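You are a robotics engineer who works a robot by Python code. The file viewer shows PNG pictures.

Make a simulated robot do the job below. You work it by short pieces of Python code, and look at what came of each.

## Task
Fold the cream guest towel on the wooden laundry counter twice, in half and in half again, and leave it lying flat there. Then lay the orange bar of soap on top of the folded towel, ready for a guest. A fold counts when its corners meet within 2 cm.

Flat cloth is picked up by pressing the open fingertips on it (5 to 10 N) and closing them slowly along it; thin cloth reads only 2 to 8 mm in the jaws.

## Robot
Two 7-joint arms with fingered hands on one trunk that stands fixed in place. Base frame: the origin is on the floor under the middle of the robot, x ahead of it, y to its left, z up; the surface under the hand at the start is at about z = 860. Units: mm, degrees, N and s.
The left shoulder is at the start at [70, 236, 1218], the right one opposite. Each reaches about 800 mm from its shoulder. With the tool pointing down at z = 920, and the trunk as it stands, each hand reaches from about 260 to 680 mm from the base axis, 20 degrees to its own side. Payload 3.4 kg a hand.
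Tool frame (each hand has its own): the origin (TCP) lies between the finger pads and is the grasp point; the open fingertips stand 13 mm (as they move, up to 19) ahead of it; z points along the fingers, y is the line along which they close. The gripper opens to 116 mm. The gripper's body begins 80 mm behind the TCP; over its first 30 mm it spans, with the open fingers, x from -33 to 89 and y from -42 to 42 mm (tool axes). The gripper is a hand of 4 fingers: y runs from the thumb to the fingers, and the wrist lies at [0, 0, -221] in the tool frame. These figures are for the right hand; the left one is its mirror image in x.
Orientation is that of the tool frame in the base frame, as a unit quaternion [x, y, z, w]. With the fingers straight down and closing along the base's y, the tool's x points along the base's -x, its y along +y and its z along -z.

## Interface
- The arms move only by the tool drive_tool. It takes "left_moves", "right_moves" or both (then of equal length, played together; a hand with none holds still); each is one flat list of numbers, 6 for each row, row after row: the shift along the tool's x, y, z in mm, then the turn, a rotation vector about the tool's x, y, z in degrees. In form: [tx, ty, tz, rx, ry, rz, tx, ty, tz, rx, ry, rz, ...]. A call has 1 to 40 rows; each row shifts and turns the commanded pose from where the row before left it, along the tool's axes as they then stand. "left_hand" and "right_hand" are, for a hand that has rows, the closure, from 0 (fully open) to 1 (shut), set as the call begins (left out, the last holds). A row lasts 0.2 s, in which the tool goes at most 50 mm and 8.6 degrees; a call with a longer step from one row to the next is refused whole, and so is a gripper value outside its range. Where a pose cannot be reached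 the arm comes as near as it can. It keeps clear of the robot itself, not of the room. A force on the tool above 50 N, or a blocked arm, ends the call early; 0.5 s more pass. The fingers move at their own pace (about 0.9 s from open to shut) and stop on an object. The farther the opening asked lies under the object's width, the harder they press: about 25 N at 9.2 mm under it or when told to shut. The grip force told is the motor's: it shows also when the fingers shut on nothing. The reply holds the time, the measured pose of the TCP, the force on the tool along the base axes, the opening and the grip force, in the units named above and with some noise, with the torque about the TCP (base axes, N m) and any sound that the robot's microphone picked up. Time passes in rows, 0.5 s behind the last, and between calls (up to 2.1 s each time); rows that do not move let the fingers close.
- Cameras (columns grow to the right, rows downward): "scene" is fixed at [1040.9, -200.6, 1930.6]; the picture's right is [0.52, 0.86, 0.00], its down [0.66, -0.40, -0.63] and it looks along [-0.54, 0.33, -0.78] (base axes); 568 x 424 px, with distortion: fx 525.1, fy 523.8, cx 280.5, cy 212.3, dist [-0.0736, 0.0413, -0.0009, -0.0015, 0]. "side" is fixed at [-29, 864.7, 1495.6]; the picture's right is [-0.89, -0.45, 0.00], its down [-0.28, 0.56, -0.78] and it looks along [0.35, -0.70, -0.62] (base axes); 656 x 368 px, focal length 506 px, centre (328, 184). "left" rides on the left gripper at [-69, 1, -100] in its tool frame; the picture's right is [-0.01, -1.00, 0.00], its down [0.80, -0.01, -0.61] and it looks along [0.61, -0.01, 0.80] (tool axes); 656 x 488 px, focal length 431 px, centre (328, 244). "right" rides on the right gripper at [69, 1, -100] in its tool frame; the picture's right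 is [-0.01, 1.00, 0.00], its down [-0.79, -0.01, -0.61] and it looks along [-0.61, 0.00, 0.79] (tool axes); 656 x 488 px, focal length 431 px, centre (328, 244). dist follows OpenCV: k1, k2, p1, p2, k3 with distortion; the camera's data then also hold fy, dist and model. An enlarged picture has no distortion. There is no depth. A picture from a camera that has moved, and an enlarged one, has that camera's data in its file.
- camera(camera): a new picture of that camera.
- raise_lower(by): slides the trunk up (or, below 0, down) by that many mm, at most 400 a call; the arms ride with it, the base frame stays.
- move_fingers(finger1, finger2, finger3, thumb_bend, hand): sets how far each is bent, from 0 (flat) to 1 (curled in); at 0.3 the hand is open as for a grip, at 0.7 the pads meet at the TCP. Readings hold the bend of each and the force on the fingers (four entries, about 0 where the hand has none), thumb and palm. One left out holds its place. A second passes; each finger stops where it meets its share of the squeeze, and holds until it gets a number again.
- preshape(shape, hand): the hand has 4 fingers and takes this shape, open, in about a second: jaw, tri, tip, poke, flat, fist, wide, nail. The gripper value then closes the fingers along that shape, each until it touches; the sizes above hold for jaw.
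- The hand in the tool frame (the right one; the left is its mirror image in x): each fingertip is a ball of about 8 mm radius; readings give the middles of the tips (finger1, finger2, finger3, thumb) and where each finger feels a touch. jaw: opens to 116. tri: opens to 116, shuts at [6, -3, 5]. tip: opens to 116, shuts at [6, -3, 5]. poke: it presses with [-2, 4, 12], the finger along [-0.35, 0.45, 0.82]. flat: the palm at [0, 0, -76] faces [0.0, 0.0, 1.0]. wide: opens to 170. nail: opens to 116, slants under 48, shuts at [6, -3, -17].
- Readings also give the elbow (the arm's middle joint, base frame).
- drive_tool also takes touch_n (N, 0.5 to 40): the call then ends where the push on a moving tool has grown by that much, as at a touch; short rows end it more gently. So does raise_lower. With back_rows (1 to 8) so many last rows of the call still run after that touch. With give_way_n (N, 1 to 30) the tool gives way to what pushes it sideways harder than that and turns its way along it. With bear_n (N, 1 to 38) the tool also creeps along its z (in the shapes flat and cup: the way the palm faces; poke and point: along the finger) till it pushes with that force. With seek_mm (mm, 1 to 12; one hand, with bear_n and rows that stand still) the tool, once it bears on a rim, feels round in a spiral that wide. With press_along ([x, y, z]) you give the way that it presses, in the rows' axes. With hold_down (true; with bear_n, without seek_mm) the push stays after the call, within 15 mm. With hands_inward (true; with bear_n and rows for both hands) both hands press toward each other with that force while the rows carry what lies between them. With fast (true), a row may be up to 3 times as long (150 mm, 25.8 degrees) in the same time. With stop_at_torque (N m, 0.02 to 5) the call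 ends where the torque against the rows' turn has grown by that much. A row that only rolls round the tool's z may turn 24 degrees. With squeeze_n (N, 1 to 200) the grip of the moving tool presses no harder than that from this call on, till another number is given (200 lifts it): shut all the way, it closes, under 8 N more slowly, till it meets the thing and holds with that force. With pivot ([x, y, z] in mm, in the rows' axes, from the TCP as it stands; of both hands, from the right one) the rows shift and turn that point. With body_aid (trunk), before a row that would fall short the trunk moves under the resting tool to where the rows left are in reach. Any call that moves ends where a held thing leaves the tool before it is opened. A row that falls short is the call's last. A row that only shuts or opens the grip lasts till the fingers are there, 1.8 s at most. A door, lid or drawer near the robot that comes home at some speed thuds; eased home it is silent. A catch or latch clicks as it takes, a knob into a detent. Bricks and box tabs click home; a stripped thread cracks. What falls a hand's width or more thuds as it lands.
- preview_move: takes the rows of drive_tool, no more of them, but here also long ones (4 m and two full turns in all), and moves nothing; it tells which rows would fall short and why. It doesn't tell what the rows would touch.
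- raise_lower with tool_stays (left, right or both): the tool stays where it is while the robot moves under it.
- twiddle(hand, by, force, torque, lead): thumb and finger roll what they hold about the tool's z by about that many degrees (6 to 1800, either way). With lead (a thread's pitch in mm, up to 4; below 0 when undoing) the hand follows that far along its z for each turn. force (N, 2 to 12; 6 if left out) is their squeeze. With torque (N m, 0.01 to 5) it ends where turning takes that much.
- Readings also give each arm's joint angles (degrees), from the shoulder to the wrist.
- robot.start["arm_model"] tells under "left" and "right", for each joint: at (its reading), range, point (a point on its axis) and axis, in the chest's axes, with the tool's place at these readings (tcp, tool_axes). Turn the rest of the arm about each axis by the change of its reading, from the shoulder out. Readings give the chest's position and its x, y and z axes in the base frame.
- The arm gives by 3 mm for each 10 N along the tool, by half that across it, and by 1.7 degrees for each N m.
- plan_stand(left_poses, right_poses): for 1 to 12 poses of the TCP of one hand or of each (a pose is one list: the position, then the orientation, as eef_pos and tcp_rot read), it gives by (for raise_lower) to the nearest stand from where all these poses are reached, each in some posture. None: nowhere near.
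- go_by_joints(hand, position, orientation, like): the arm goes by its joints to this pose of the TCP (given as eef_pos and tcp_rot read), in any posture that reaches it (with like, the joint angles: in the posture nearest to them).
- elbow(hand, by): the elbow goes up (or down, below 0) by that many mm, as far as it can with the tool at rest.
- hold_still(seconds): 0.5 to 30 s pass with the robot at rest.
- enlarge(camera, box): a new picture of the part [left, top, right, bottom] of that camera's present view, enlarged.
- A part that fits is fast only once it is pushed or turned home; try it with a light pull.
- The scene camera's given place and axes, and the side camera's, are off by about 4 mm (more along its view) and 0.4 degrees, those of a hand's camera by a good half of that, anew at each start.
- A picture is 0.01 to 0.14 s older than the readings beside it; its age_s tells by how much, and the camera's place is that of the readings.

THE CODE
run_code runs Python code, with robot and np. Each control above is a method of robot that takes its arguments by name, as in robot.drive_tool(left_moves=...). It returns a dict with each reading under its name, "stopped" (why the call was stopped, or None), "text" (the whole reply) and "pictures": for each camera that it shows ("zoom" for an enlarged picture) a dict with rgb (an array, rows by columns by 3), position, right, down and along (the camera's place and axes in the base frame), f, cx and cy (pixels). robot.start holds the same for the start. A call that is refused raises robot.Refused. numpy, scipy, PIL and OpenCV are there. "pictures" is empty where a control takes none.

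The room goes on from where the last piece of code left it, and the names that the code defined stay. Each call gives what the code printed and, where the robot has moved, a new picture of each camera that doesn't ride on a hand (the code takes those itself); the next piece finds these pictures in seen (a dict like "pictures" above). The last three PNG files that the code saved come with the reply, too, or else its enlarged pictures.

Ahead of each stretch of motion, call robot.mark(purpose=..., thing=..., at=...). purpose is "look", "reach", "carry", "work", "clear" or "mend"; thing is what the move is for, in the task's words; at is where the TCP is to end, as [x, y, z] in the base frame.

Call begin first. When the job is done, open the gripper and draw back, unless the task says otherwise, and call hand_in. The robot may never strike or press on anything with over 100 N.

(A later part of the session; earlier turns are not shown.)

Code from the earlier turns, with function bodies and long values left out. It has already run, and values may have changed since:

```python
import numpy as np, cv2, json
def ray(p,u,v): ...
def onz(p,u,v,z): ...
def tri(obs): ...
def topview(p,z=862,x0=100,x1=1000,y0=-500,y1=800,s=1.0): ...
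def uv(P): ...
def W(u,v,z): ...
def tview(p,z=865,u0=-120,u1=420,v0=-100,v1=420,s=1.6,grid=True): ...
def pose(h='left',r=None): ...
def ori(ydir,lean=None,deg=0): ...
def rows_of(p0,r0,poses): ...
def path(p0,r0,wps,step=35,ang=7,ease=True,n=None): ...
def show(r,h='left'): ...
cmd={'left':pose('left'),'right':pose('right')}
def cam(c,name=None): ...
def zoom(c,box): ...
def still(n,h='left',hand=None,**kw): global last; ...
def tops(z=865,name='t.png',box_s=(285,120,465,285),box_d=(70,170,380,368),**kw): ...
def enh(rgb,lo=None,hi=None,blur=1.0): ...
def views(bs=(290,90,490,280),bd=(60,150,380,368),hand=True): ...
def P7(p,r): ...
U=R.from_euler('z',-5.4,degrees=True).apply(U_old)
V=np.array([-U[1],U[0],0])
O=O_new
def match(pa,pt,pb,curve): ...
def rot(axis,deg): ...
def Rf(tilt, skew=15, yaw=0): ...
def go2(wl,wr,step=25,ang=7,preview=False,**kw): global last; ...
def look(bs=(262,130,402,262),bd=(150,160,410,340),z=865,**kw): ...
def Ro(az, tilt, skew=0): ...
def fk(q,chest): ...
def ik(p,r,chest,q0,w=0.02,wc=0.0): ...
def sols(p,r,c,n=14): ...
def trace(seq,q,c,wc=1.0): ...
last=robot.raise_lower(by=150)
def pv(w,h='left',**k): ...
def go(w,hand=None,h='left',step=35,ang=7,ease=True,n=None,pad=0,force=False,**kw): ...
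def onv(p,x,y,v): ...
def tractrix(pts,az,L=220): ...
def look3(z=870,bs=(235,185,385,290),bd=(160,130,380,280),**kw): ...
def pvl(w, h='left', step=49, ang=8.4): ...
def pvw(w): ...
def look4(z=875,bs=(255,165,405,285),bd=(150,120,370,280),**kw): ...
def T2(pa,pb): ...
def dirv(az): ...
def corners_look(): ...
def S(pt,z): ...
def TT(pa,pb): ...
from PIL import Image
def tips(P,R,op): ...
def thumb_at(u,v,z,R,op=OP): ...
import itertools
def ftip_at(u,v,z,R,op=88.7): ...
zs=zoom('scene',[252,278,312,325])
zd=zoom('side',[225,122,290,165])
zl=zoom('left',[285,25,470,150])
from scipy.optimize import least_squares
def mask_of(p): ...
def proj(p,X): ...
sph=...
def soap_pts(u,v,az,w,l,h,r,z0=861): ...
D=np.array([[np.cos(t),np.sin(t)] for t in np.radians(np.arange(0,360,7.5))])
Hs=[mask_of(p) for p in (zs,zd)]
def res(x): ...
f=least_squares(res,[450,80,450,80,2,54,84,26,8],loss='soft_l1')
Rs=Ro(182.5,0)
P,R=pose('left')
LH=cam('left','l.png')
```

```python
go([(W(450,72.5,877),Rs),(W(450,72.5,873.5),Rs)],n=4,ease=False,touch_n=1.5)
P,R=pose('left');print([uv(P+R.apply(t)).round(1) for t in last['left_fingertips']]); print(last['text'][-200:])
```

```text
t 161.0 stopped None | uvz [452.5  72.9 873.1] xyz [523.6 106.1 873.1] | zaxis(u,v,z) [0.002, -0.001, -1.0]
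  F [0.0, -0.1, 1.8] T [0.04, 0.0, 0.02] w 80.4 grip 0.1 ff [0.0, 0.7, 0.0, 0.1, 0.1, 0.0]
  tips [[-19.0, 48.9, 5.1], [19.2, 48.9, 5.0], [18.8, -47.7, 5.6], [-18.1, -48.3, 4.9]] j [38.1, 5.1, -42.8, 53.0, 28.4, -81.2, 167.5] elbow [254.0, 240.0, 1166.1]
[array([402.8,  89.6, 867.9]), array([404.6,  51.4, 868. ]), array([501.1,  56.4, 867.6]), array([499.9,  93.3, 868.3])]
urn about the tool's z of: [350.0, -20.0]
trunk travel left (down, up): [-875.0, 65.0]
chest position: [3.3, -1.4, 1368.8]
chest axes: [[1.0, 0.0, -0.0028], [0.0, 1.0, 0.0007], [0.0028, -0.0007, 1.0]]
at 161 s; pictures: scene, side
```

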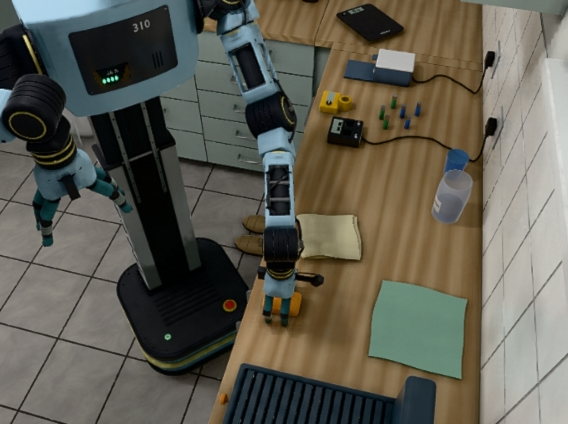

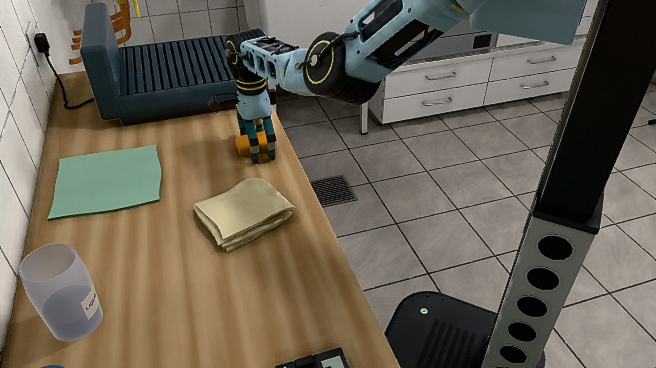

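```python
P0,R0=cmd['left']
go([(P0+[0,0,0.7],R0)],n=1,hand=1.0,squeeze_n=10)
if last['left_grip_force']<8: still(1,hand=1.0,squeeze_n=10)
print(last['left_touch'] if 'left_touch' in last else None)
L0=cam('left','l0.png')
def soapbox(p):
    hsv=cv2.cvtColor(p['rgb'],cv2.COLOR_RGB2HSV)
    m=((hsv[...,1]>215)&(hsv[...,2]>75)&(hsv[...,0]<30)&(hsv[...,0]>8))
    col=np.where(m[:,300:345].mean(1)>0.8)[0]
    row=np.where(m[105:120].mean(0)>0.8)[0]
    return col.min(),col.max(),row.min(),row.max()
print(soapbox(L0))
```

```text
t 162.9 stopped None | uvz [451.2  72.8 873. ] xyz [522.6 106.9 873. ] | zaxis(u,v,z) [0.002, -0.001, -1.0]
  F [0.7, -0.3, -0.9] T [-0.01, 0.02, 0.0] w 48.8 grip 9.9 ff [9.1, 8.7, 8.3, 0.0, 9.5, 0.1]
  tips [[-18.6, 33.1, 4.3], [18.9, 33.0, 3.9], [19.0, -31.4, 4.2], [-19.2, -31.2, 3.2]] j [37.9, 5.3, -42.8, 53.6, 28.4, -81.5, 167.7] elbow [254.8, 242.9, 1163.9]
[[-18.5, 28.5, 4.4], [17.8, 27.3, 3.6], [19.1, -25.8, 4.1], [-19.5, -26.6, 3.4]]
(np.int64(57), np.int64(339), np.int64(198), np.int64(434))
at 163 s; pictures: scene, side, l0.png
```

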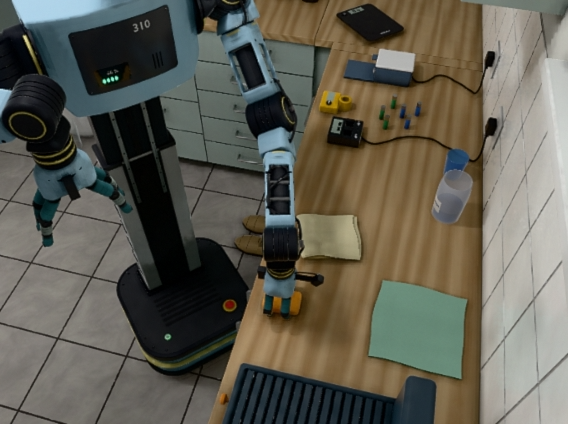

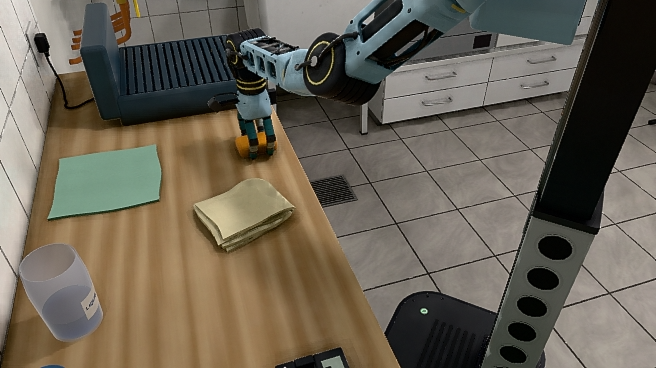

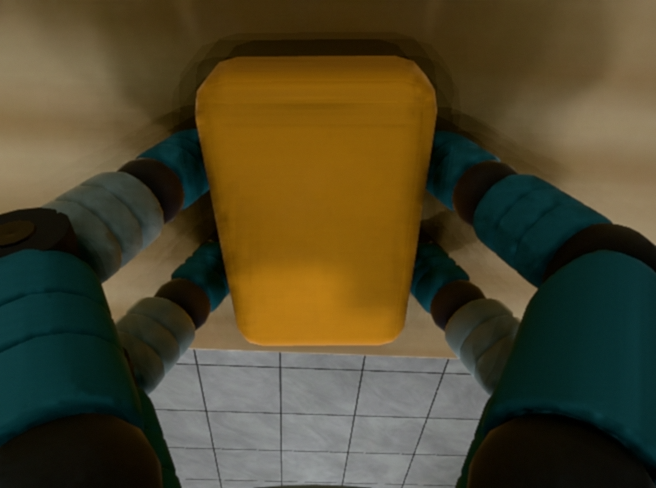

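```python
P0,R0=cmd['left']
go([(P0+[0,0,6],R0)],n=3)
L1=cam('left','l1.png');print(soapbox(L1),last['time_s'])
r=robot.hold_still(seconds=0.8);print(r['time_s'],r.get('left_mean force'),r['left_gripper_width'],r['left_finger forces'],r['left_fingertips'],r.get('left_touch'))
L2=cam('left','l2.png');print(soapbox(L2))
```

```text
t 164.2 stopped None | uvz [453.4  73.9 879.7] xyz [524.9 106.2 879.7] | zaxis(u,v,z) [0.004, 0.0, -1.0]
  F [-0.2, 0.3, -0.4] T [0.01, 0.01, 0.05] w 48.8 grip 10.2 ff [9.1, 8.7, 8.4, 0.1, 9.4, 0.0]
  tips [[-18.6, 33.1, 4.3], [18.9, 33.0, 3.9], [19.0, -31.4, 4.2], [-19.2, -31.2, 3.2]] j [37.9, 5.7, -42.5, 55.1, 28.4, -82.7, 167.9] elbow [254.5, 243.8, 1166.7]
(np.int64(57), np.int64(338), np.int64(199), np.int64(433)) 164.2
165.0 [-0.21, -0.28, -0.81] 48.8 [9.1, 8.7, 8.4, 0.0, 9.3, 0.1] [[-18.6, 33.1, 4.3], [18.9, 33.0, 3.9], [19.0, -31.4, 4.2], [-19.2, -31.2, 3.2]] [[-19.5, 28.3, 4.3], [18.0, 26.7, 3.2], [19.0, -25.9, 3.7], [-20.6, -26.4, 3.6]]
(np.int64(56), np.int64(338), np.int64(199), np.int64(434))
at 165 s; pictures: scene, side, l1.png, l2.png
```

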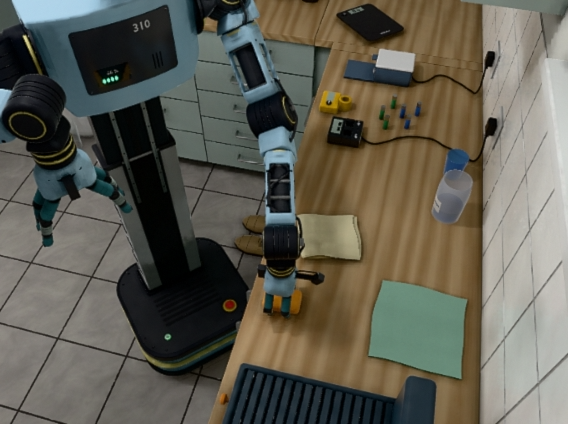

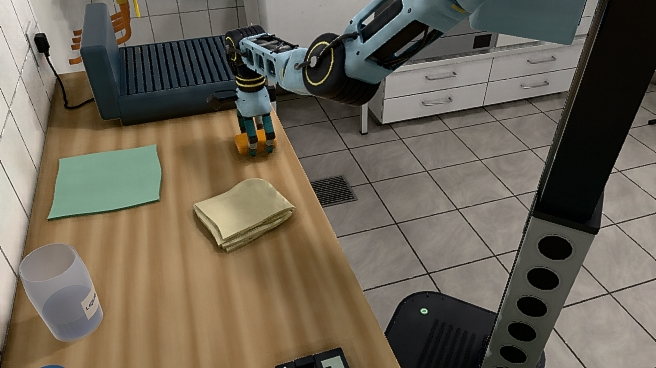

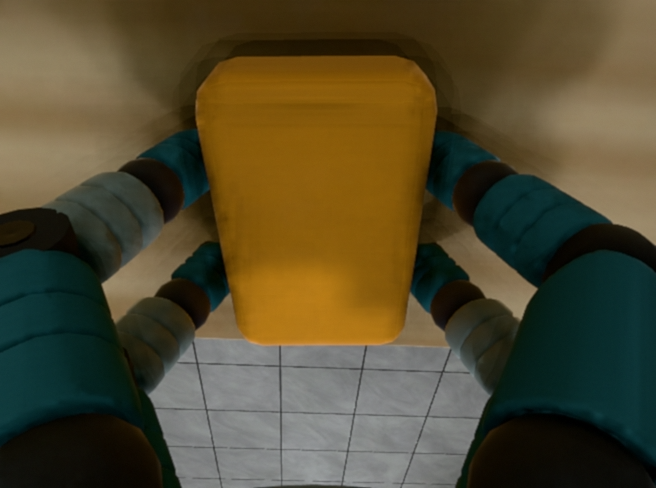

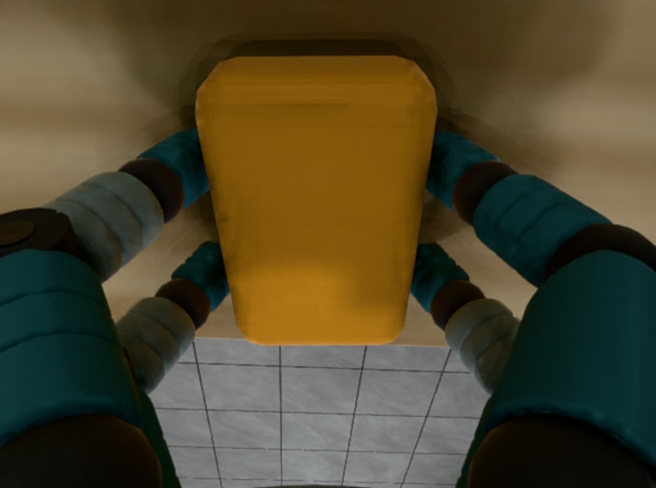

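```python
Rt=Ro(193,0)
w7=[(W(443,80,898),Ro(183,0)),(W(400,106,920),Ro(185,0)),(W(300,146,925),Ro(190,0)),(W(255,154,920),Rt),(W(244,155,910),Rt)]
print(pvl(w7+[(W(244,155,890),Rt)]))
robot.mark(purpose='carry',thing='orange bar of soap',at=[float(x) for x in W(244,155,895)])
go(w7,step=16,ang=3)
a,b,LH=corners_look();print(soapbox(LH))
zb=zoom('side',[185,160,305,260]);Image.fromarray(cv2.resize(zb['rgb'],None,fx=1.5,fy=1.5,interpolation=cv2.INTER_CUBIC)).save('b.png')
Image.fromarray(cv2.resize(LH['rgb'],None,fx=1.6,fy=1.6,interpolation=cv2.INTER_CUBIC)).save('l.png')
```

```text
every row is in reach
t 169.7 stopped None | uvz [243.  154.4 910.2] xyz [431.9 311.3 910.2] | zaxis(u,v,z) [0.002, 0.001, -1.0]
  F [0.5, -0.3, -0.8] T [0.01, -0.03, 0.0] w 48.8 grip 10.0 ff [9.1, 8.7, 8.4, 0.1, 9.3, 0.0]
  tips [[-18.6, 33.1, 4.3], [18.9, 33.0, 3.9], [19.0, -31.4, 4.2], [-19.2, -31.2, 3.2]] j [10.3, 37.0, -20.7, 94.1, 38.0, -90.4, 166.8] elbow [138.7, 391.7, 1154.7]
(np.int64(58), np.int64(341), np.int64(198), np.int64(433))
at 170 s; pictures: scene, side, a.png, b.png, l.png
```

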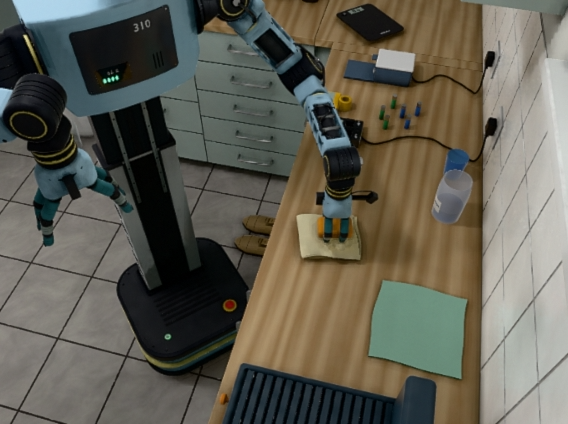

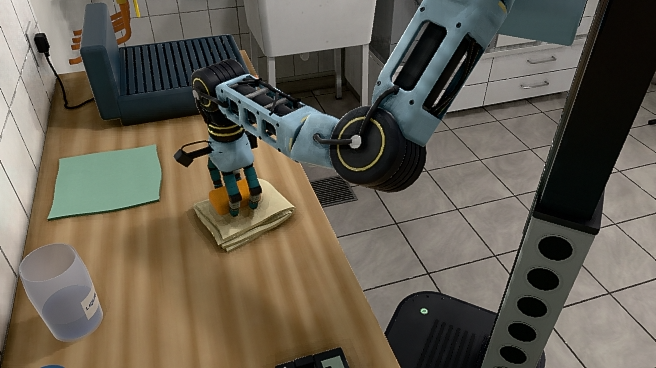

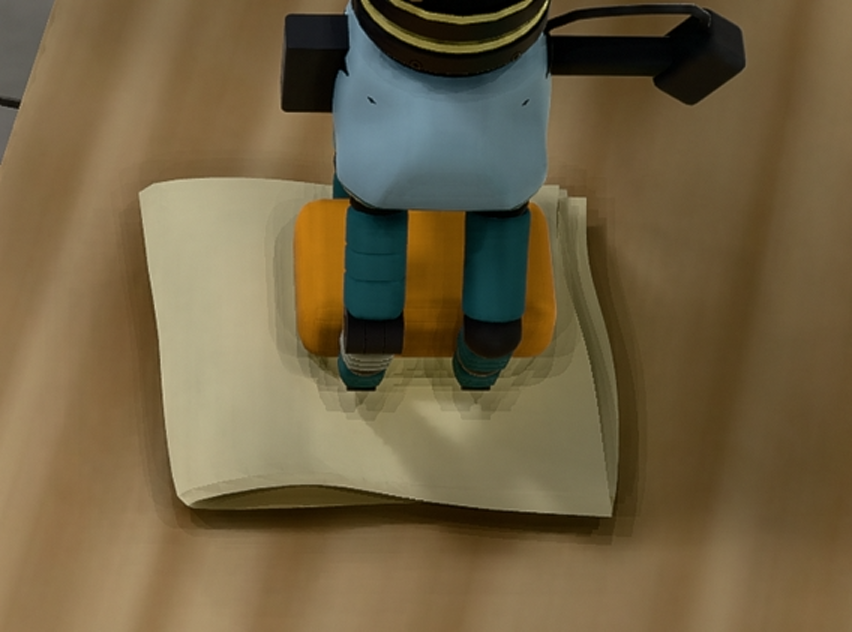

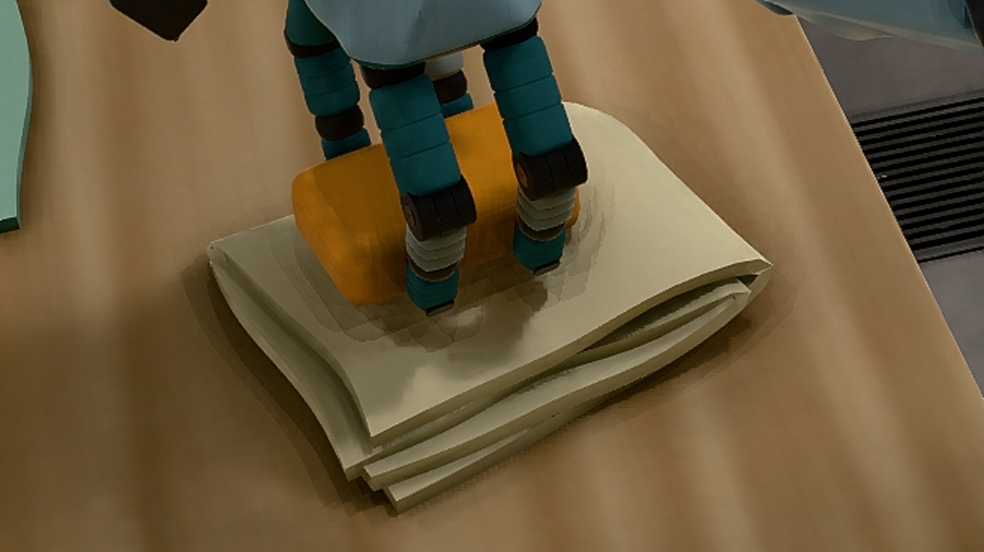

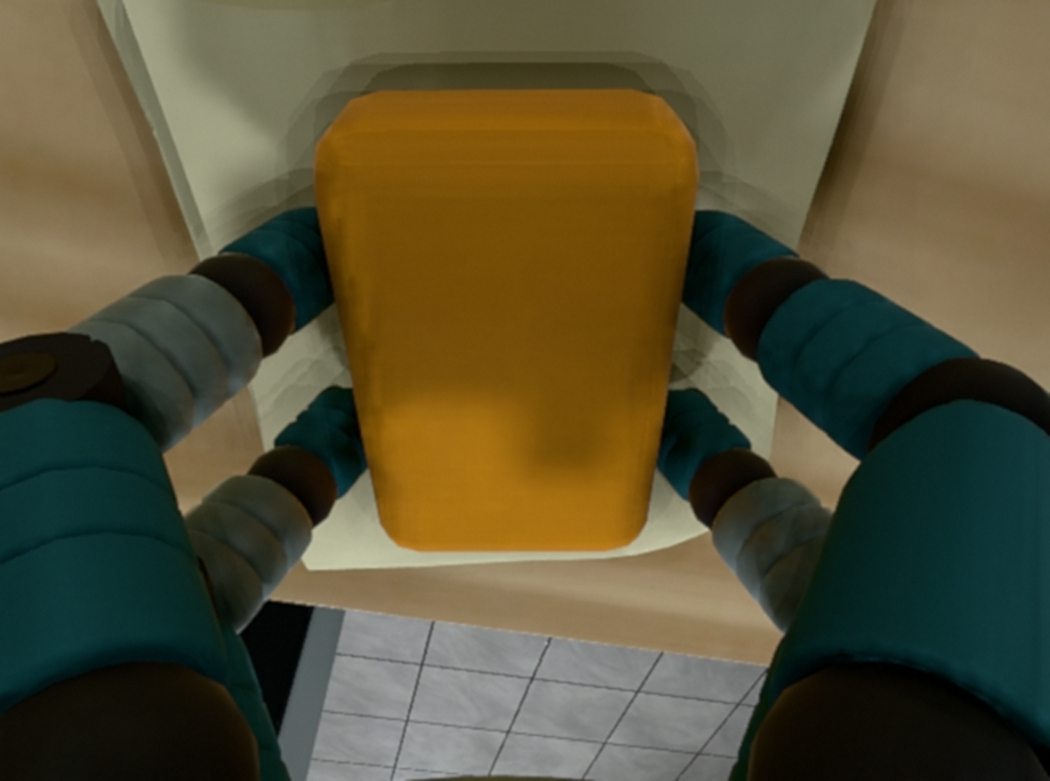

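```python
go([(W(245,152,902),Rt),(W(245,152,892),Rt)],n=8,ease=False,touch_n=1.5)
print(last['text'][-160:])
a,b,LH=corners_look();print(soapbox(LH))
zb=zoom('side',[185,160,305,260]);Image.fromarray(cv2.resize(zb['rgb'],None,fx=1.5,fy=1.5,interpolation=cv2.INTER_CUBIC)).save('b.png')
```

```text
t 171.8 stopped stopped in row 8 (left hand): the force on the tool changed by as much as was asked; the commanded pose now lies on the row's line, as far along as the tool got | uvz [244.2 151.9 897.8] xyz [431.  308.7 897.8] | zaxis(u,v,z) [0.004, 0.001, -1.0]
  F [0.9, 0.5, 0.7] T [-0.02, 0.0, 0.0] w 48.5 grip 10.1 ff [9.5, 9.8, 9.2, 0.1, 10.2, 0.0]
  tips [[-19.0, 33.4, 5.0], [18.9, 33.0, 3.9], [19.0, -31.4, 4.2], [-19.2, -31.2, 3.2]] j [8.5, 33.4, -18.3, 92.4, 34.3, -89.9, 164.5] elbow [131.7, 382.0, 1140.8]
stopped in row 8 (left hand): the force on the tool changed by as much as was asked; the commanded pose now lies on the row's line, as far along as the tool got
(np.int64(58), np.int64(342), np.int64(198), np.int64(432))
at 172 s; pictures: scene, side, l.png, a.png, b.png
```

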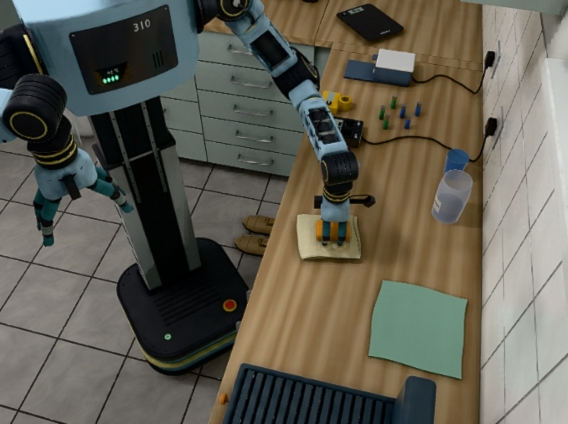

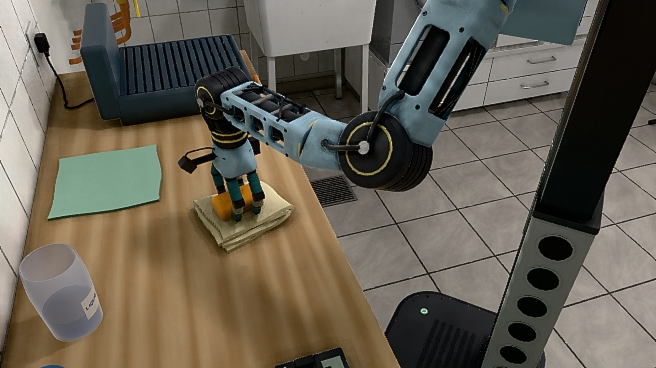

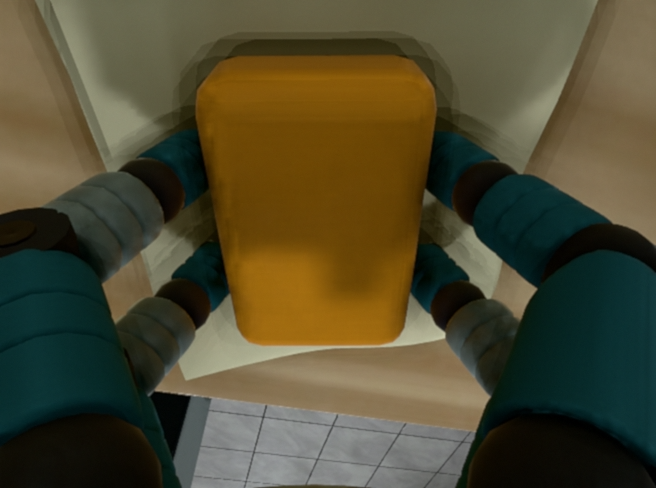

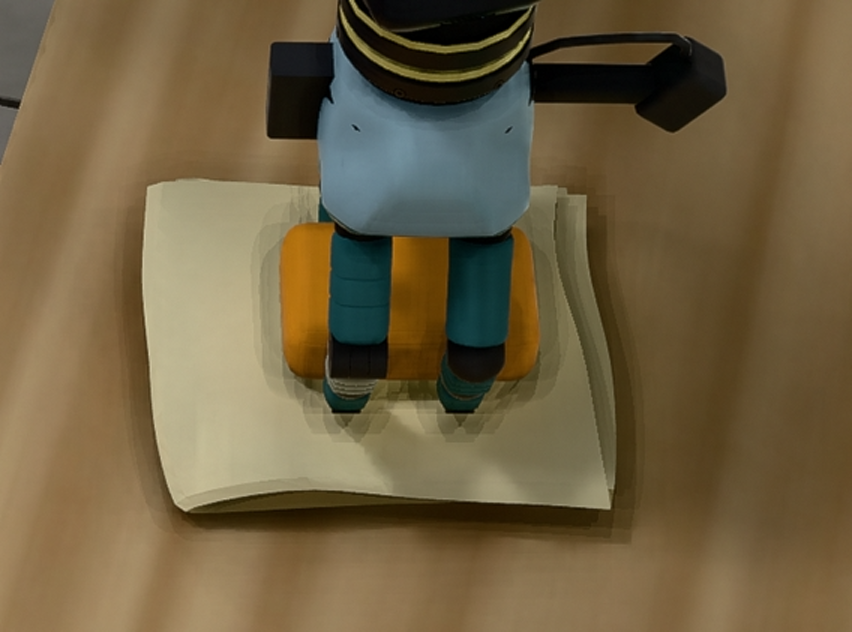

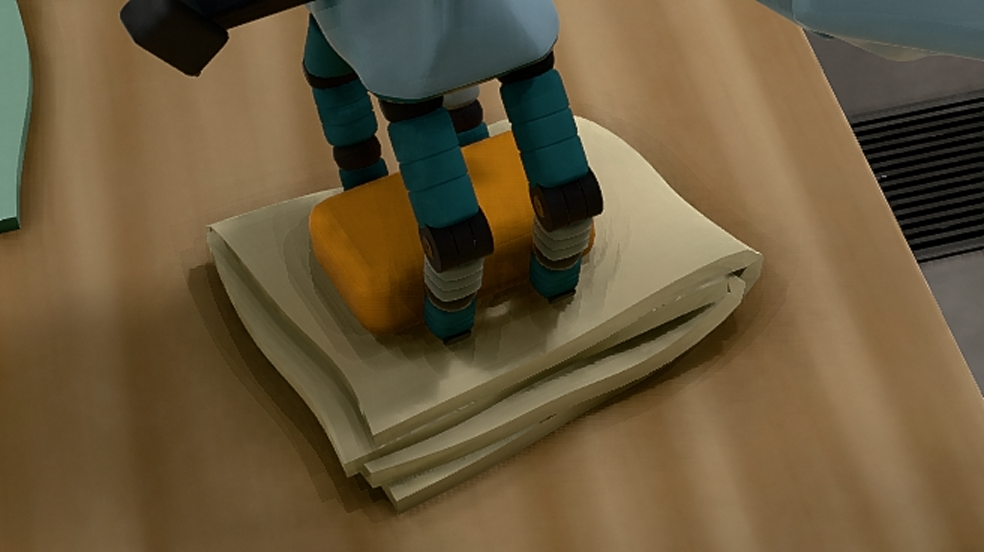

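```python
P0,R0=cmd['left']
wend=[(W(243,150,960),Rt),(W(215,90,1030),Ro(186,0)),(W(190,30,1070),Ro(180,0))]
print(pvl(wend))
robot.mark(purpose='clear',thing='orange bar of soap',at=[float(x) for x in wend[-1][0]])
go([(P0+[0,0,1.5],R0)],n=3,ease=False,hand=0.42)
print(last['left_finger forces'])
if last['left_gripper_width']>60 and max(last['left_finger forces'])<1:
    go([(P0+[0,0,42],R0)],n=4)
    go(wend,hand=0.0,step=32,ang=6)
a,b,LH=corners_look()
zb=zoom('side',[185,160,305,260]);Image.fromarray(cv2.resize(zb['rgb'],None,fx=1.5,fy=1.5,interpolation=cv2.INTER_CUBIC)).save('l.png')
```

```text
left hand would fall short: row 6 (row 6: joint 6, 7 at its end (1 is at the shoulder); short by 37.0 mm and 3.0 degrees; another posture of the arm reaches the last pose; with body_aid the robot looks for a place from which the rows are in reach)
t 173.3 stopped None | uvz [245.7 151.4 898.1] xyz [431.7 307.3 898.1] | zaxis(u,v,z) [0.002, 0.001, -1.0]
  F [0.3, -0.5, 0.6] T [0.01, 0.02, 0.01] w 67.4 grip 0.0 ff [0.1, 0.1, 0.0, 0.0, 0.0, 0.1]
  tips [[-19.8, 42.4, 4.9], [18.5, 40.9, 4.8], [18.4, -41.8, 4.5], [-18.7, -42.0, 4.4]] j [8.6, 33.4, -18.4, 92.4, 34.3, -90.0, 164.5] elbow [131.7, 382.0, 1140.8]
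[0.1, 0.1, 0.0, 0.0, 0.0, 0.1]
t 174.6 stopped None | uvz [244.7 151.2 939.5] xyz [430.9 307.9 939.5] | zaxis(u,v,z) [0.004, 0.001, -1.0]
  F [-1.0, -0.7, 0.6] T [-0.01, -0.04, 0.03] w 67.4 grip 0.0 ff [0.0, 0.0, 0.0, 0.0, 0.0, 0.0]
  tips [[-19.8, 42.4, 4.9], [18.5, 40.9, 4.8], [18.4, -41.8, 4.5], [-18.7, -42.0, 4.4]] j [9.4, 34.9, -15.9, 98.6, 36.2, -96.6, 166.0] elbow [132.2, 386.8, 1146.5]
Traceback (most recent call last):
  File "code108", line 9, in <module>
    go(wend,hand=0.0,step=32,ang=6)
    ~~^^^^^^^^^^^^^^^^^^^^^^^^^^^^^
  File "code37", line 9, in go
    if 'every row' not in t and not force: raise RuntimeError(t)
                                           ^^^^^^^^^^^^^^^^^^^^^
RuntimeError: left hand would fall short: row 7, 8 (row 7: joint 6, 7 at its end (1 is at the shoulder); short by 8.0 mm and 0.0 degrees; another posture of the arm reaches the last pose; with body_aid the robot looks for a place from which the rows are in reach)
at 175 s; pictures: scene, side
```

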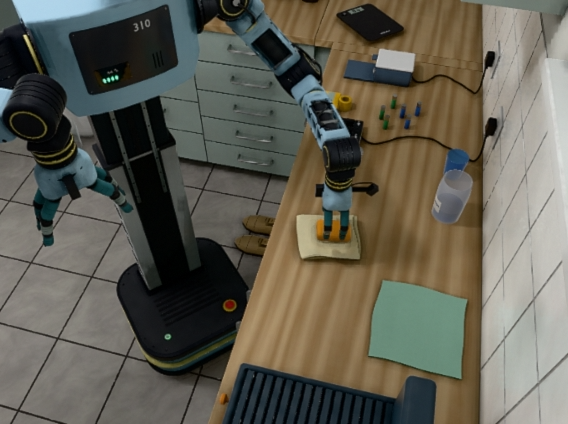

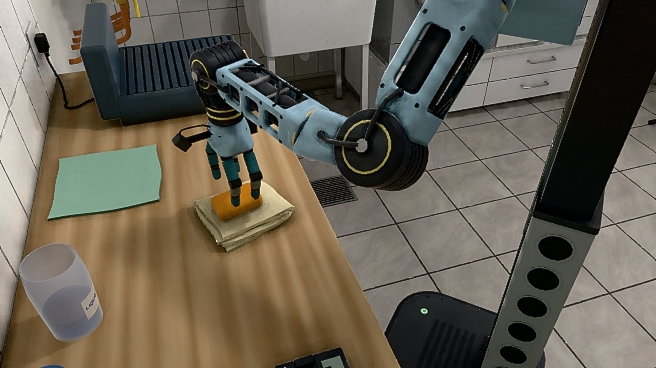

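```python
cands=[[(W(240,148,975),Ro(190,0)),(W(190,110,1070),Ro(172,-12))],
       [(W(240,148,975),Ro(190,0)),(W(190,120,1060),Ro(165,-15))],
       [(W(240,148,975),Ro(190,0)),(W(220,140,1060),Ro(175,-10))]]
ok=[c for c in cands if 'every row' in pv(c,step=32,ang=6)]
print(len(ok))
c=ok[0]
robot.mark(purpose='clear',thing='orange bar of soap',at=[float(x) for x in c[-1][0]])
go(c,hand=0.0,step=32,ang=6)
a,b,LH=corners_look()
zb=zoom('side',[185,160,305,260]);Image.fromarray(cv2.resize(zb['rgb'],None,fx=1.5,fy=1.5,interpolation=cv2.INTER_CUBIC)).save('l.png')
```

```text
3
t 176.5 stopped None | uvz [ 191.9  107.6 1066.6] xyz [ 362.7  314.  1066.6] | zaxis(u,v,z) [0.206, -0.028, -0.978]
  F [-0.4, 1.0, -0.1] T [-0.01, -0.04, 0.01] w 115.4 grip 0.0 ff [0.0, 0.0, 0.0, 0.0, 0.0, 0.0]
  tips [[-18.3, 65.8, 5.1], [18.7, 66.2, 4.9], [18.9, -65.5, 4.8], [-18.4, -65.8, 5.0]] j [-11.7, 45.7, 12.2, 129.6, 58.6, -102.9, 151.4] elbow [61.1, 437.0, 1180.1]
at 177 s; pictures: scene, side, b.png, a.png, l.png
```

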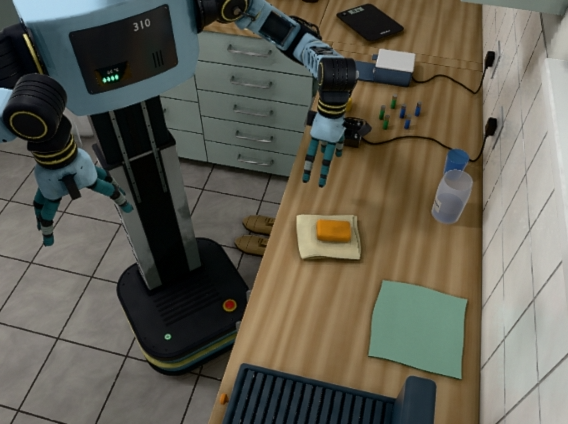

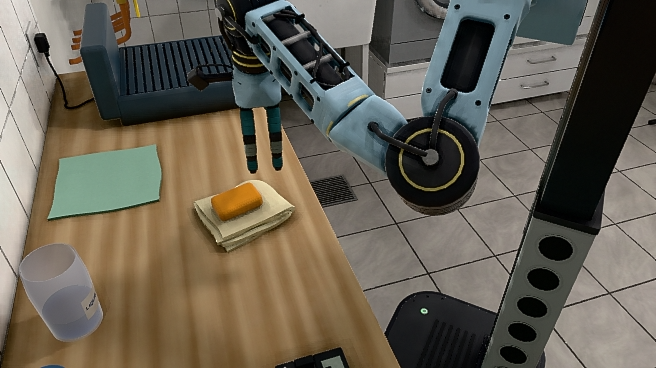

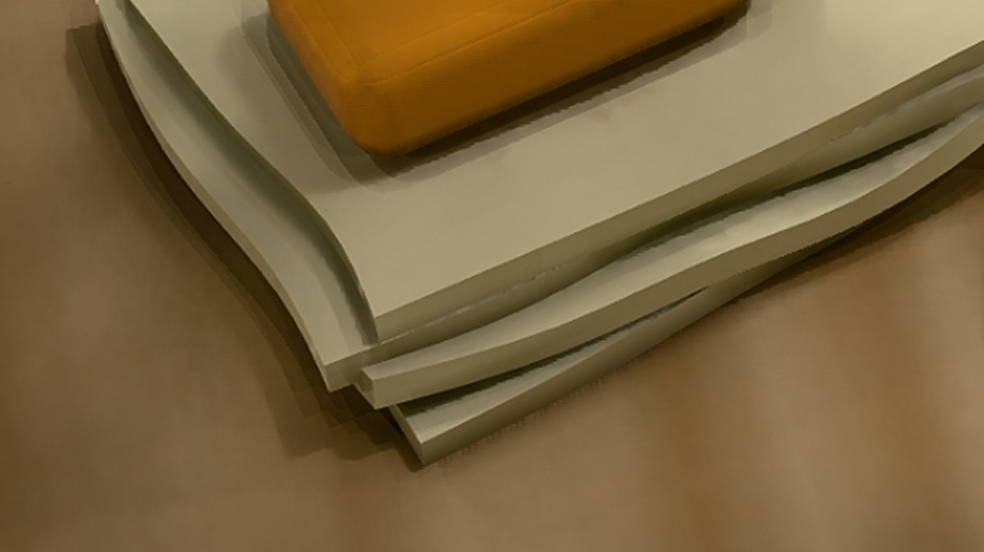

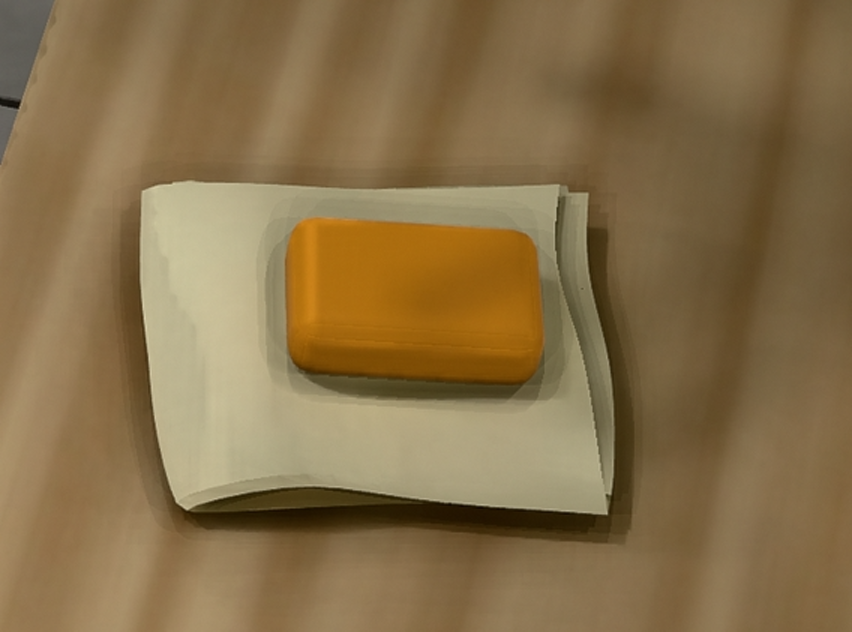

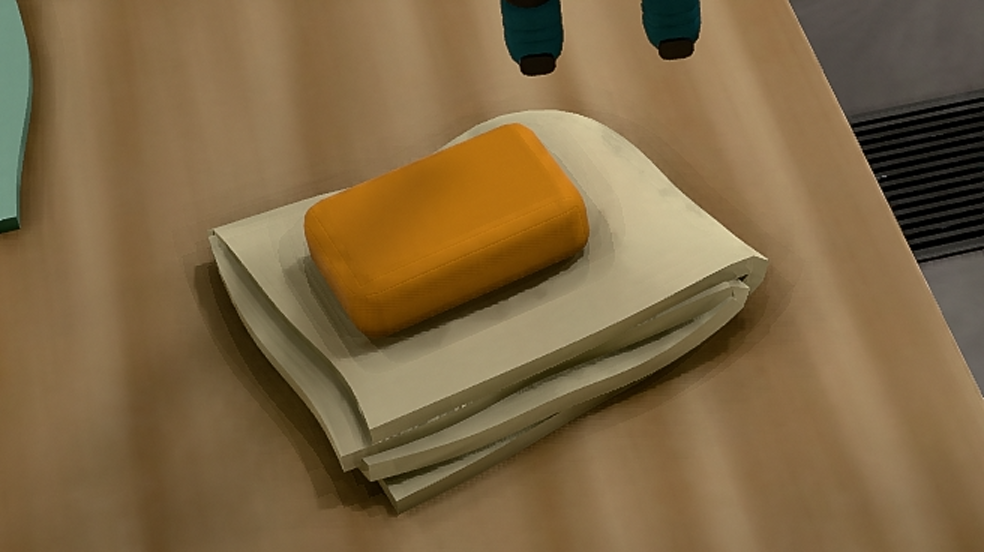

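```python
a0,b0=a,b
robot.hold_still(seconds=2)
a,b,LH=corners_look()
def cen(p):
    hsv=cv2.cvtColor(p['rgb'],cv2.COLOR_RGB2HSV);m=(hsv[...,1]>215)&(hsv[...,2]>110)&(hsv[...,0]<30)
    return np.argwhere(m).mean(0).round(1)
print('soap px',cen(a0),cen(a))
X={}
for k,pa,pb in [('B',(558,185),(374,317)),('D',(567,186),(372,379)),('A',(588,193),(324,364))]:
    x,e=TT(pa,pb);print(k,x.round(1),e);X[k]=S(pb,x[2])
X['C']=S((421,444),866)
print({k:v.round(1) for k,v in X.items()})
for i,j in itertools.combinations(X,2): print(i,j,np.linalg.norm((X[i]-X[j])[:2]).round(1),np.linalg.norm(X[i]-X[j]).round(1))
s0=robot.start['pictures']['scene']['rgb'];s1=cam('scene')['rgb']
Image.fromarray(np.hstack([s0[:,220:],s1[:,220:]])).resize((1392,848),Image.LANCZOS).save('cmp.png')
```

```text
soap px [199.9 276.1] [199.9 276.1]
B [171.8 198.1 883.9] 1.6
D [164.8 200.8 875.8] 1.8
A [168.5 208.4 878.6] 1.8
{'B': array([171.8, 196.5, 883.9]), 'D': array([164.9, 199. , 875.8]), 'A': array([168.5, 206.6, 878.6]), 'C': array([156.2, 193.1, 866. ])}
B D 7.4 10.9
B A 10.6 11.9
B C 16.0 24.0
D A 8.4 8.8
D C 10.5 14.4
A C 18.3 22.2
at 179 s; pictures: scene, side, b.png, a.png, cmp.png
```

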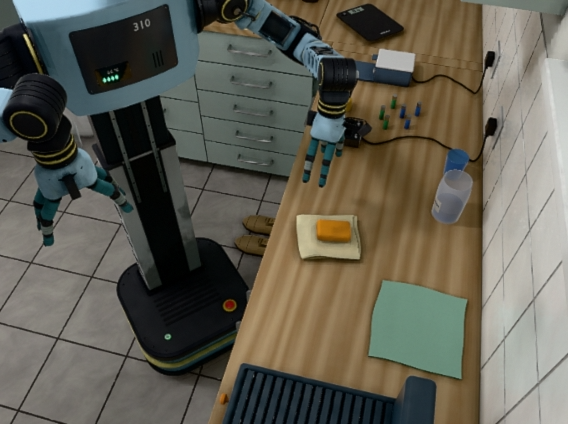

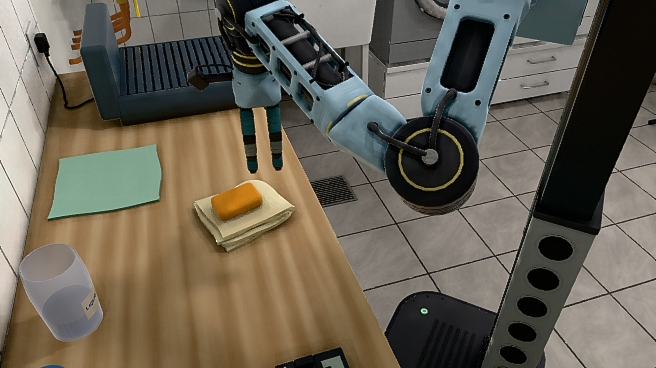

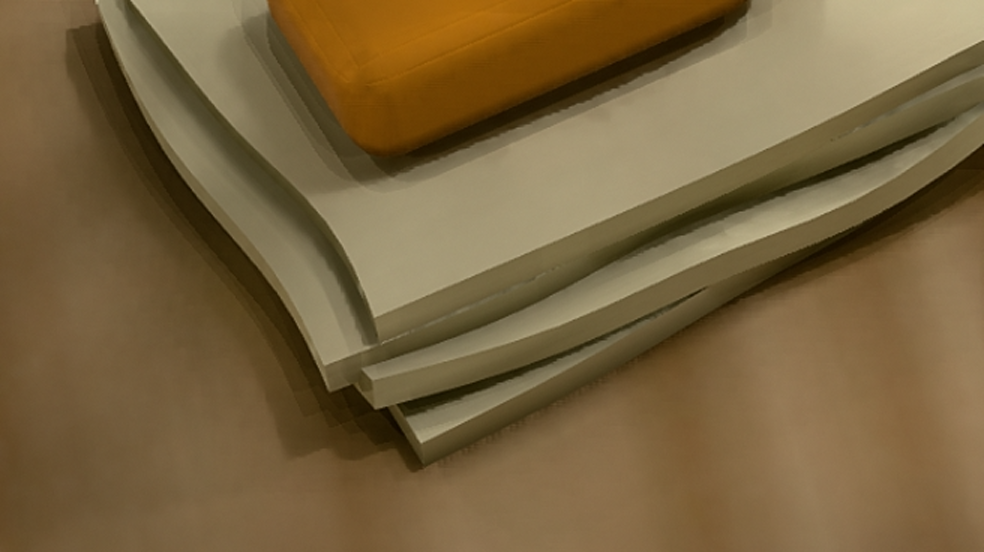

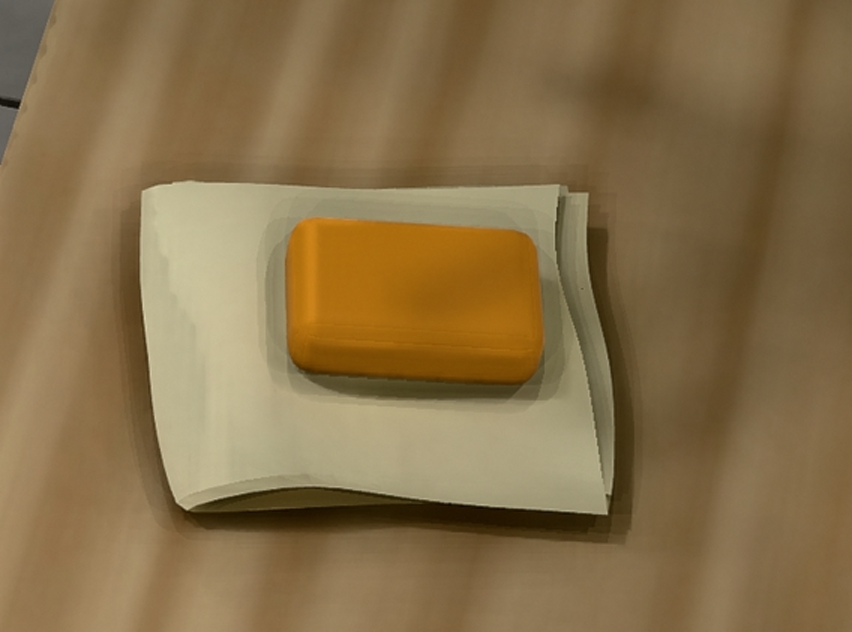

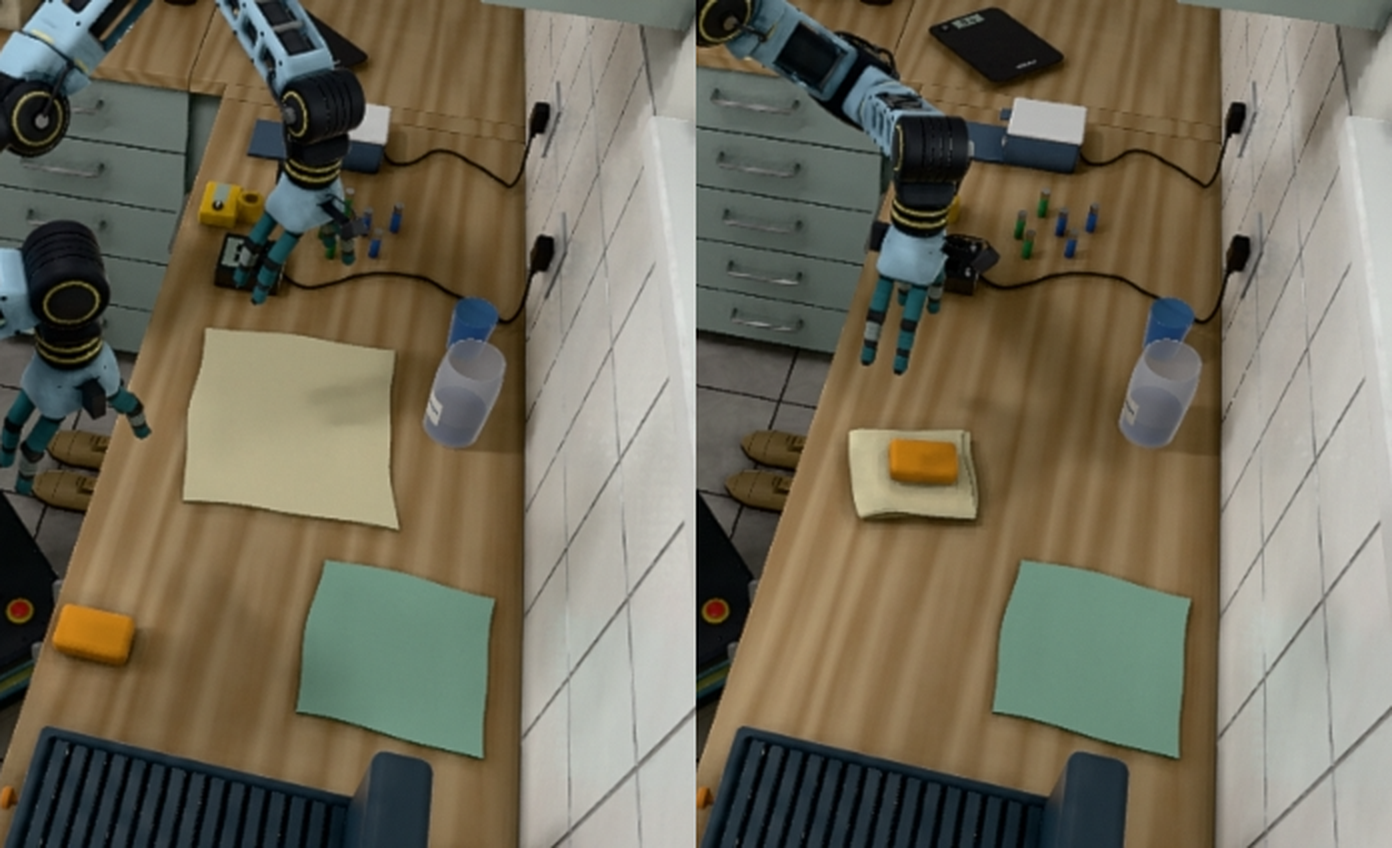

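Request:
hand_in()

```text
Handed in.
```

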